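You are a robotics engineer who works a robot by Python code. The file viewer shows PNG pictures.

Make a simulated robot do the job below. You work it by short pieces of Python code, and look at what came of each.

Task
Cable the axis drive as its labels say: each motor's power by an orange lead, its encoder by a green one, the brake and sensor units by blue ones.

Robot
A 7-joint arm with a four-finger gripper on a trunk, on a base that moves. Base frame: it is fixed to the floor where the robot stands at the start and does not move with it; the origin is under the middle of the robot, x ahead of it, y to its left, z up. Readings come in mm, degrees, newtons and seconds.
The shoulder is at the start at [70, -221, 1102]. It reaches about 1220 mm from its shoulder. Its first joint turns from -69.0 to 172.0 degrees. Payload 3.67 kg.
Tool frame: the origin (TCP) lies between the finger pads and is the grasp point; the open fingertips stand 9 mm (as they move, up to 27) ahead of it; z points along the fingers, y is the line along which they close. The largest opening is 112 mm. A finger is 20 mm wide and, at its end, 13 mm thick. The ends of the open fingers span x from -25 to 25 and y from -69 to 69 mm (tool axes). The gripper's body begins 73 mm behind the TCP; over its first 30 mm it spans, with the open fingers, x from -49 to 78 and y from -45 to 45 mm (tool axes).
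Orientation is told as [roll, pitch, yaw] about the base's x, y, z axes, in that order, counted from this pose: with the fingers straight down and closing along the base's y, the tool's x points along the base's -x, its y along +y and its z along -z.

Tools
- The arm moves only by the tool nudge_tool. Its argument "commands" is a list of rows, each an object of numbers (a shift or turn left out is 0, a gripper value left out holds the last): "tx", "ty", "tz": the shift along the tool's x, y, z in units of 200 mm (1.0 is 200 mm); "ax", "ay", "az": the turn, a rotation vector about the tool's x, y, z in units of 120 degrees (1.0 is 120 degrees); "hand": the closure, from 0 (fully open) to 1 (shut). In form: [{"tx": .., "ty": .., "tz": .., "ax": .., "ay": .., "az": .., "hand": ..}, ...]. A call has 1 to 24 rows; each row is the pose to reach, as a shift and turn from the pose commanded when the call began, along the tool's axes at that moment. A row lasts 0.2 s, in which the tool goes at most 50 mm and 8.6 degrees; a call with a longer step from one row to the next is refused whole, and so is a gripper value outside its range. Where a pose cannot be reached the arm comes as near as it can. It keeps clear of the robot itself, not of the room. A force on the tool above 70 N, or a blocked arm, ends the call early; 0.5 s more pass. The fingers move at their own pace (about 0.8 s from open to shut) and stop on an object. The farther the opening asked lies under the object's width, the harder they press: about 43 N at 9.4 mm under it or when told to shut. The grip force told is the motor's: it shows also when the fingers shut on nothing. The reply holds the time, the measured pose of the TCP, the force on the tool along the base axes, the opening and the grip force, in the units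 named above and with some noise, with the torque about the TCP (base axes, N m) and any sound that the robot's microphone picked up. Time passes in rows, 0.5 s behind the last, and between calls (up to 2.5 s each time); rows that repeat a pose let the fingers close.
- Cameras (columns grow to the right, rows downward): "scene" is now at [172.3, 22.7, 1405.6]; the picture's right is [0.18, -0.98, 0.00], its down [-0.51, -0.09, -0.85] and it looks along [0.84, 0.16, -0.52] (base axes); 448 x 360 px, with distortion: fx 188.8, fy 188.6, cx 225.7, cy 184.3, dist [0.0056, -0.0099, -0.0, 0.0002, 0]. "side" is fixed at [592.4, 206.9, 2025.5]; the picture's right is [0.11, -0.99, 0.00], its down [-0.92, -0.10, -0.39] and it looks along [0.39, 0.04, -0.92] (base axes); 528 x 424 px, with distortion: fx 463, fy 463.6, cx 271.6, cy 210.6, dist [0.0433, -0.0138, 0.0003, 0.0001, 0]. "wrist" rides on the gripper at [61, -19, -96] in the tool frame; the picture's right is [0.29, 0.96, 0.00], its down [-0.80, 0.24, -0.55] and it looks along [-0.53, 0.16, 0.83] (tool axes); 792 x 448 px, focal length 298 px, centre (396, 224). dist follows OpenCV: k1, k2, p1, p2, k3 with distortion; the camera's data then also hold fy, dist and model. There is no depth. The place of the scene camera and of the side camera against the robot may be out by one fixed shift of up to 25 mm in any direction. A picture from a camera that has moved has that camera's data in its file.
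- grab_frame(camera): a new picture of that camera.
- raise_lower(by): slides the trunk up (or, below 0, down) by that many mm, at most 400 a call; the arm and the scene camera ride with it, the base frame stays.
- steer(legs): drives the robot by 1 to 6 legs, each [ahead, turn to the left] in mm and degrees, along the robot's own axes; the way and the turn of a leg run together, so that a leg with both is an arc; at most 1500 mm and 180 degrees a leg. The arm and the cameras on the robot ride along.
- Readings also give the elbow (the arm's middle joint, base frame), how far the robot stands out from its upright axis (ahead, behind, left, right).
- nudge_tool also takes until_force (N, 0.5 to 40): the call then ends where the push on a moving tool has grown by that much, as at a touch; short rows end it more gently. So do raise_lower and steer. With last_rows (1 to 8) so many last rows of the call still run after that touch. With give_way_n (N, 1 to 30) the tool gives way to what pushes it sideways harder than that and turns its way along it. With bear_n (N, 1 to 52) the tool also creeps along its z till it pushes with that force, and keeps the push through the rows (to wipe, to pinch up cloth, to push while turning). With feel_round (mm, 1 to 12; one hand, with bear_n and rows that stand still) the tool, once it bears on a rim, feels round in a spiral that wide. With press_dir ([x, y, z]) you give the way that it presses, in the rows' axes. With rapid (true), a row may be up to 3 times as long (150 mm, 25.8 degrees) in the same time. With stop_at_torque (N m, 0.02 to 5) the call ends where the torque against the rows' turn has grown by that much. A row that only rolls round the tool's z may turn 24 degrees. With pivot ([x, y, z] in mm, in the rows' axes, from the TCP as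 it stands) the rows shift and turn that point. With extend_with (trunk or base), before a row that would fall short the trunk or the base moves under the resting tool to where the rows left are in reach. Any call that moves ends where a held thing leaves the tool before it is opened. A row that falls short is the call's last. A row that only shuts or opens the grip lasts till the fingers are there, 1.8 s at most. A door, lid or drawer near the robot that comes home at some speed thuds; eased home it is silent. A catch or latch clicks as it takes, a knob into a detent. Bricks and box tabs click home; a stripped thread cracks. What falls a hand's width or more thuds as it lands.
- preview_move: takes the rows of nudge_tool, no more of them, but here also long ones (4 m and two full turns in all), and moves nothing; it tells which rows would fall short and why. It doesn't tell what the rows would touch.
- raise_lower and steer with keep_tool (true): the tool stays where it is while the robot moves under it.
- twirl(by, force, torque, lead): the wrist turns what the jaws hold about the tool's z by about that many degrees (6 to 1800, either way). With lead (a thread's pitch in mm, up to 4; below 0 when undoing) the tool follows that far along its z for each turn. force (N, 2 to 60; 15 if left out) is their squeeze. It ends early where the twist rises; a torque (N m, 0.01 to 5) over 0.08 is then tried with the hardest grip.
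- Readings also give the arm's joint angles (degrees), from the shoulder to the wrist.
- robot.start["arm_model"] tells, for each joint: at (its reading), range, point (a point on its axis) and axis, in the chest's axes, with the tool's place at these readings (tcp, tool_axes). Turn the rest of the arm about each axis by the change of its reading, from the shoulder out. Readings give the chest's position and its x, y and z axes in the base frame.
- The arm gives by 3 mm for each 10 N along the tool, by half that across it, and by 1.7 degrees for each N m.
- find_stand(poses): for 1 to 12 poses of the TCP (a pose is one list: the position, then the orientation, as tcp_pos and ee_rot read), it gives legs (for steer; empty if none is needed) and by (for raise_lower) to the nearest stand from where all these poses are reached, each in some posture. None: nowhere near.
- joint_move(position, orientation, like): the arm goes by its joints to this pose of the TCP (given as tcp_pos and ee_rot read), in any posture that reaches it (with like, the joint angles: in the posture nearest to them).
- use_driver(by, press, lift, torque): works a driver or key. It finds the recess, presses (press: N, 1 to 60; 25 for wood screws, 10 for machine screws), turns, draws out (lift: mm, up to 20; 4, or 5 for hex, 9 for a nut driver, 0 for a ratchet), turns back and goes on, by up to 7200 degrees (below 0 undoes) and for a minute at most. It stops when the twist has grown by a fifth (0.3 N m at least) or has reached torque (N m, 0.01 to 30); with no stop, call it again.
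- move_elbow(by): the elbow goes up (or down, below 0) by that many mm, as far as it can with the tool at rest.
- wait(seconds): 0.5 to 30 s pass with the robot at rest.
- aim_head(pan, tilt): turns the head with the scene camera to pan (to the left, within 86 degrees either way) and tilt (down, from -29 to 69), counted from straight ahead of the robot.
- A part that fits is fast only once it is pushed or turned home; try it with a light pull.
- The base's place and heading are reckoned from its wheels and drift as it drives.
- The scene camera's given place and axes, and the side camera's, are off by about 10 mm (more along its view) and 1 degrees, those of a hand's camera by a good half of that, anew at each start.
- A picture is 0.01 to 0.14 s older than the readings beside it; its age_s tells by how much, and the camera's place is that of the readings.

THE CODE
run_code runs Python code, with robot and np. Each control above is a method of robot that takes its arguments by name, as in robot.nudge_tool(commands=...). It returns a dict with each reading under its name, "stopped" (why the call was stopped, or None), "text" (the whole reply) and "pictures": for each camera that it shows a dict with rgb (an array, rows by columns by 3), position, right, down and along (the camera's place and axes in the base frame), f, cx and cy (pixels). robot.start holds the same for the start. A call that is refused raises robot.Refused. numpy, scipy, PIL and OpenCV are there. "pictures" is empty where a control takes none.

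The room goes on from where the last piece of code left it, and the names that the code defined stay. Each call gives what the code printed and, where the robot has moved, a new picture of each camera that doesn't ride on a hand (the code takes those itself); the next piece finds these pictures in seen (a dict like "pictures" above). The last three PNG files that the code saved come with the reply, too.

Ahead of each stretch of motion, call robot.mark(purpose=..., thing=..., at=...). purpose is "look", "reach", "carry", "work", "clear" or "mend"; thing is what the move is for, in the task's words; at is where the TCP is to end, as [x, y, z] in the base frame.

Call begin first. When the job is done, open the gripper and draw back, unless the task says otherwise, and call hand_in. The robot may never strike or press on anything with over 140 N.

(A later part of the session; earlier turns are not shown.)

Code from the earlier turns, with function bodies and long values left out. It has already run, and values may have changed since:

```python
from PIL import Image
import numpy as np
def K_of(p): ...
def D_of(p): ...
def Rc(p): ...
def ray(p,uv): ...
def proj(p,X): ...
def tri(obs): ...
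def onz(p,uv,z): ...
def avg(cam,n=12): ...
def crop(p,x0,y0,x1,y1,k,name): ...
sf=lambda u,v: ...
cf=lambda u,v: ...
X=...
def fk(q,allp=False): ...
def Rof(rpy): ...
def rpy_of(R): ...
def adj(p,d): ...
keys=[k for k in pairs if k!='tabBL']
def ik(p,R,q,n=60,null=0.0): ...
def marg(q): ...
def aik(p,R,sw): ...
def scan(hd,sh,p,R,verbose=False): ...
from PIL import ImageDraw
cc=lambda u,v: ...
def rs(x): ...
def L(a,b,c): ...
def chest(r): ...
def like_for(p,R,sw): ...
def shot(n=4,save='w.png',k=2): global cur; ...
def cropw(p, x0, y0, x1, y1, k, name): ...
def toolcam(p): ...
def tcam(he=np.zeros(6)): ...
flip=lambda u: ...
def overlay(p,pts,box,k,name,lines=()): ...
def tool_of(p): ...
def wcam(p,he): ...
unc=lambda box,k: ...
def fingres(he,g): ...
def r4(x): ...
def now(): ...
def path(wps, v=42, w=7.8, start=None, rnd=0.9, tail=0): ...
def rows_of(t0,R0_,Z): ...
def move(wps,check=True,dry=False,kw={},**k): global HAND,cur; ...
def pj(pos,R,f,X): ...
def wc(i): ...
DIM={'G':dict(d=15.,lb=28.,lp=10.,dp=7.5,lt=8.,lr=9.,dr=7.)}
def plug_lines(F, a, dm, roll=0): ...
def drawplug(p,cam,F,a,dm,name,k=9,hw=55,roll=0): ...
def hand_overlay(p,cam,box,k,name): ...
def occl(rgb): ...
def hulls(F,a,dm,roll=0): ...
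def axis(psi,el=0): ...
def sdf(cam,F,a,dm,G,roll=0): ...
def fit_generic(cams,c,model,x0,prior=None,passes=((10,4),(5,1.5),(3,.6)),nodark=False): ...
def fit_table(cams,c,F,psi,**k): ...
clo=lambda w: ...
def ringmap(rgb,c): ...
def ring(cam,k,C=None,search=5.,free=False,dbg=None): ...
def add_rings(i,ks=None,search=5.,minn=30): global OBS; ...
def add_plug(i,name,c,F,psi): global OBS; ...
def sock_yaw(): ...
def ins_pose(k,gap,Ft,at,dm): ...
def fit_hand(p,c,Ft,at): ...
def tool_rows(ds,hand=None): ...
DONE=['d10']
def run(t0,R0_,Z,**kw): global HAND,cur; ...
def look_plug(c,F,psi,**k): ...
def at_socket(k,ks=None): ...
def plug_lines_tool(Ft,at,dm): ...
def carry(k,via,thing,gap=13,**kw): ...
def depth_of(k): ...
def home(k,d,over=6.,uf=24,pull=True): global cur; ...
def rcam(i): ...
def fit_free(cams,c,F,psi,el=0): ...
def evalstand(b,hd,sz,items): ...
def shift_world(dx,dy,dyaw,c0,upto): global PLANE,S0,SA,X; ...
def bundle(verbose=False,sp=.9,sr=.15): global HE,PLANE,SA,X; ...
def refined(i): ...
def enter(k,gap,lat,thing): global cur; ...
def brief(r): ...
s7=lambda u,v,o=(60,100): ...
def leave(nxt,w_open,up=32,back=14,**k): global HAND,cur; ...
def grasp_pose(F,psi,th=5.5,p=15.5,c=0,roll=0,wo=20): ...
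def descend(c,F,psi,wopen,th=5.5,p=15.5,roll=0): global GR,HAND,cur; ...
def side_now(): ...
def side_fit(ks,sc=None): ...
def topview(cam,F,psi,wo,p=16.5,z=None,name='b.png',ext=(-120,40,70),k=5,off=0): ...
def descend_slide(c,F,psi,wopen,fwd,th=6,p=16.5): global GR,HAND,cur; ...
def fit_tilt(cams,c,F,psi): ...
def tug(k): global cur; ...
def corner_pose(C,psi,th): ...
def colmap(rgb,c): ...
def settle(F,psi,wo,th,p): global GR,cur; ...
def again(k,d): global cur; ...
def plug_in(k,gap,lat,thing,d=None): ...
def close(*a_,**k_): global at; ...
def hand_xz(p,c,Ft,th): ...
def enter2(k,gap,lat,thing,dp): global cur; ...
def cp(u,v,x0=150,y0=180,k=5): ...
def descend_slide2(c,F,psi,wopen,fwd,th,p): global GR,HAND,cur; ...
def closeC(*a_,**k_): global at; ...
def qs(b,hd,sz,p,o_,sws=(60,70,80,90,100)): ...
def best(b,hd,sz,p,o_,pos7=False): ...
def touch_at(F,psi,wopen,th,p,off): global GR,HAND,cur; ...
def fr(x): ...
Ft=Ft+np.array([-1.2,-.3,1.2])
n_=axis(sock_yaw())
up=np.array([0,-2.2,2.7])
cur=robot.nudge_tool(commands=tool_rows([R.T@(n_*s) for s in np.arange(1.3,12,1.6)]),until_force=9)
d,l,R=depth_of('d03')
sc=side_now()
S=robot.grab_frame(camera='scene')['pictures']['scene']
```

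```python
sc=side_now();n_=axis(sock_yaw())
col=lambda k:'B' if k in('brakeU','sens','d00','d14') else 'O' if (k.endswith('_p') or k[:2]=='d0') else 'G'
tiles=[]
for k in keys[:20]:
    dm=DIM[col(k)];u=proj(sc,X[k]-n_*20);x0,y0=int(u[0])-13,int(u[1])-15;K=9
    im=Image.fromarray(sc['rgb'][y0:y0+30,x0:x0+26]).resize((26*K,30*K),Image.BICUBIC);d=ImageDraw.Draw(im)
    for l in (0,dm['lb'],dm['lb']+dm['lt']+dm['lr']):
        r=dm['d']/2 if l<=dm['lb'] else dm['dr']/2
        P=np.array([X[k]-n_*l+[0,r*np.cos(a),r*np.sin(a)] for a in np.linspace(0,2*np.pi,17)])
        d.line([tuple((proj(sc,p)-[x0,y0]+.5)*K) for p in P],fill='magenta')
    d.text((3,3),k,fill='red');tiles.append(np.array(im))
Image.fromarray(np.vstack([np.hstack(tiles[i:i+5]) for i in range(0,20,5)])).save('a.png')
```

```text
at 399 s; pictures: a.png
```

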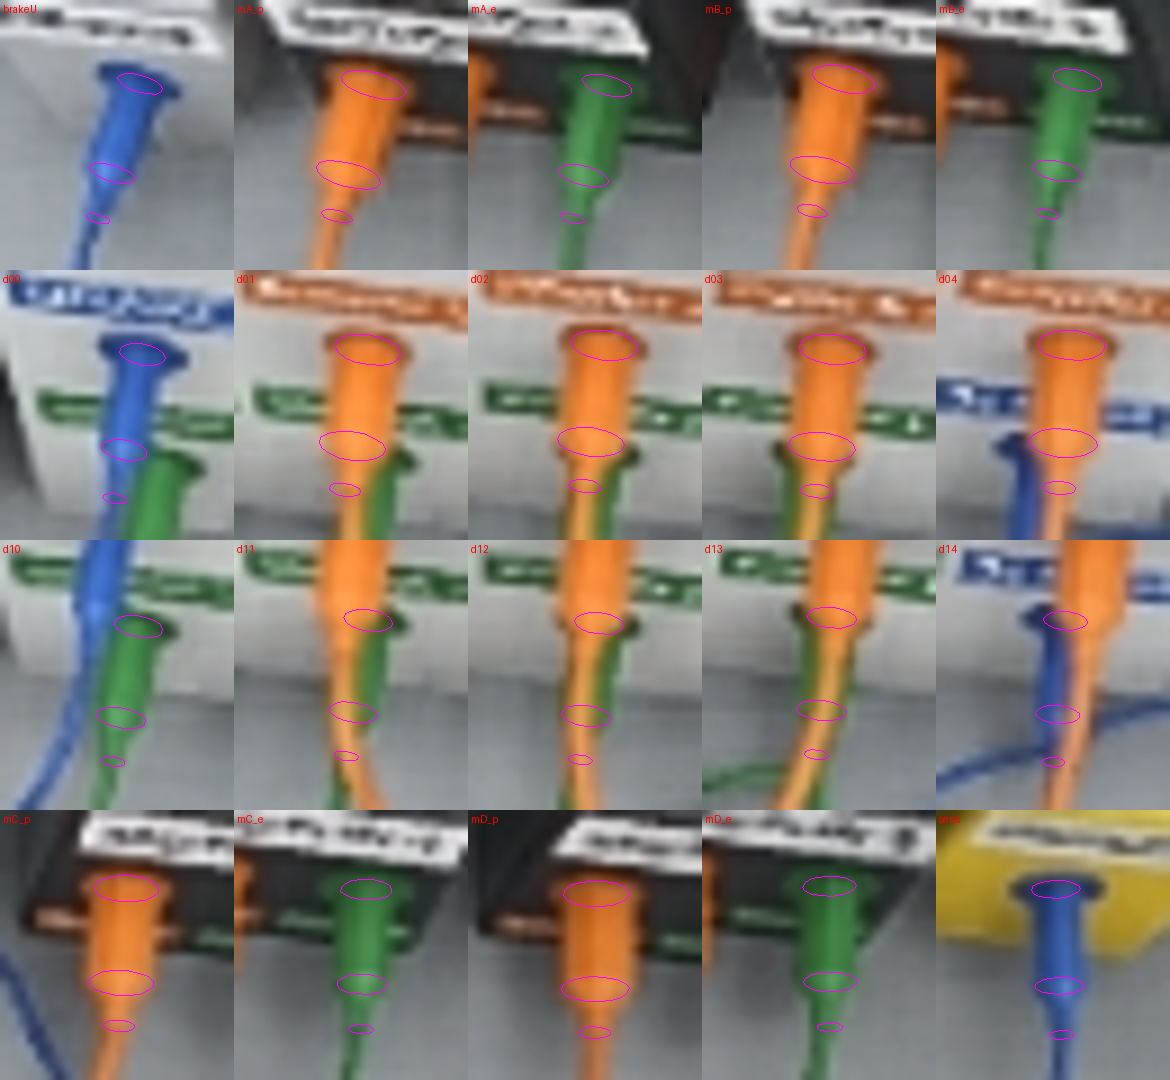

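Request:
hand_in()

```text
Handed in.
```

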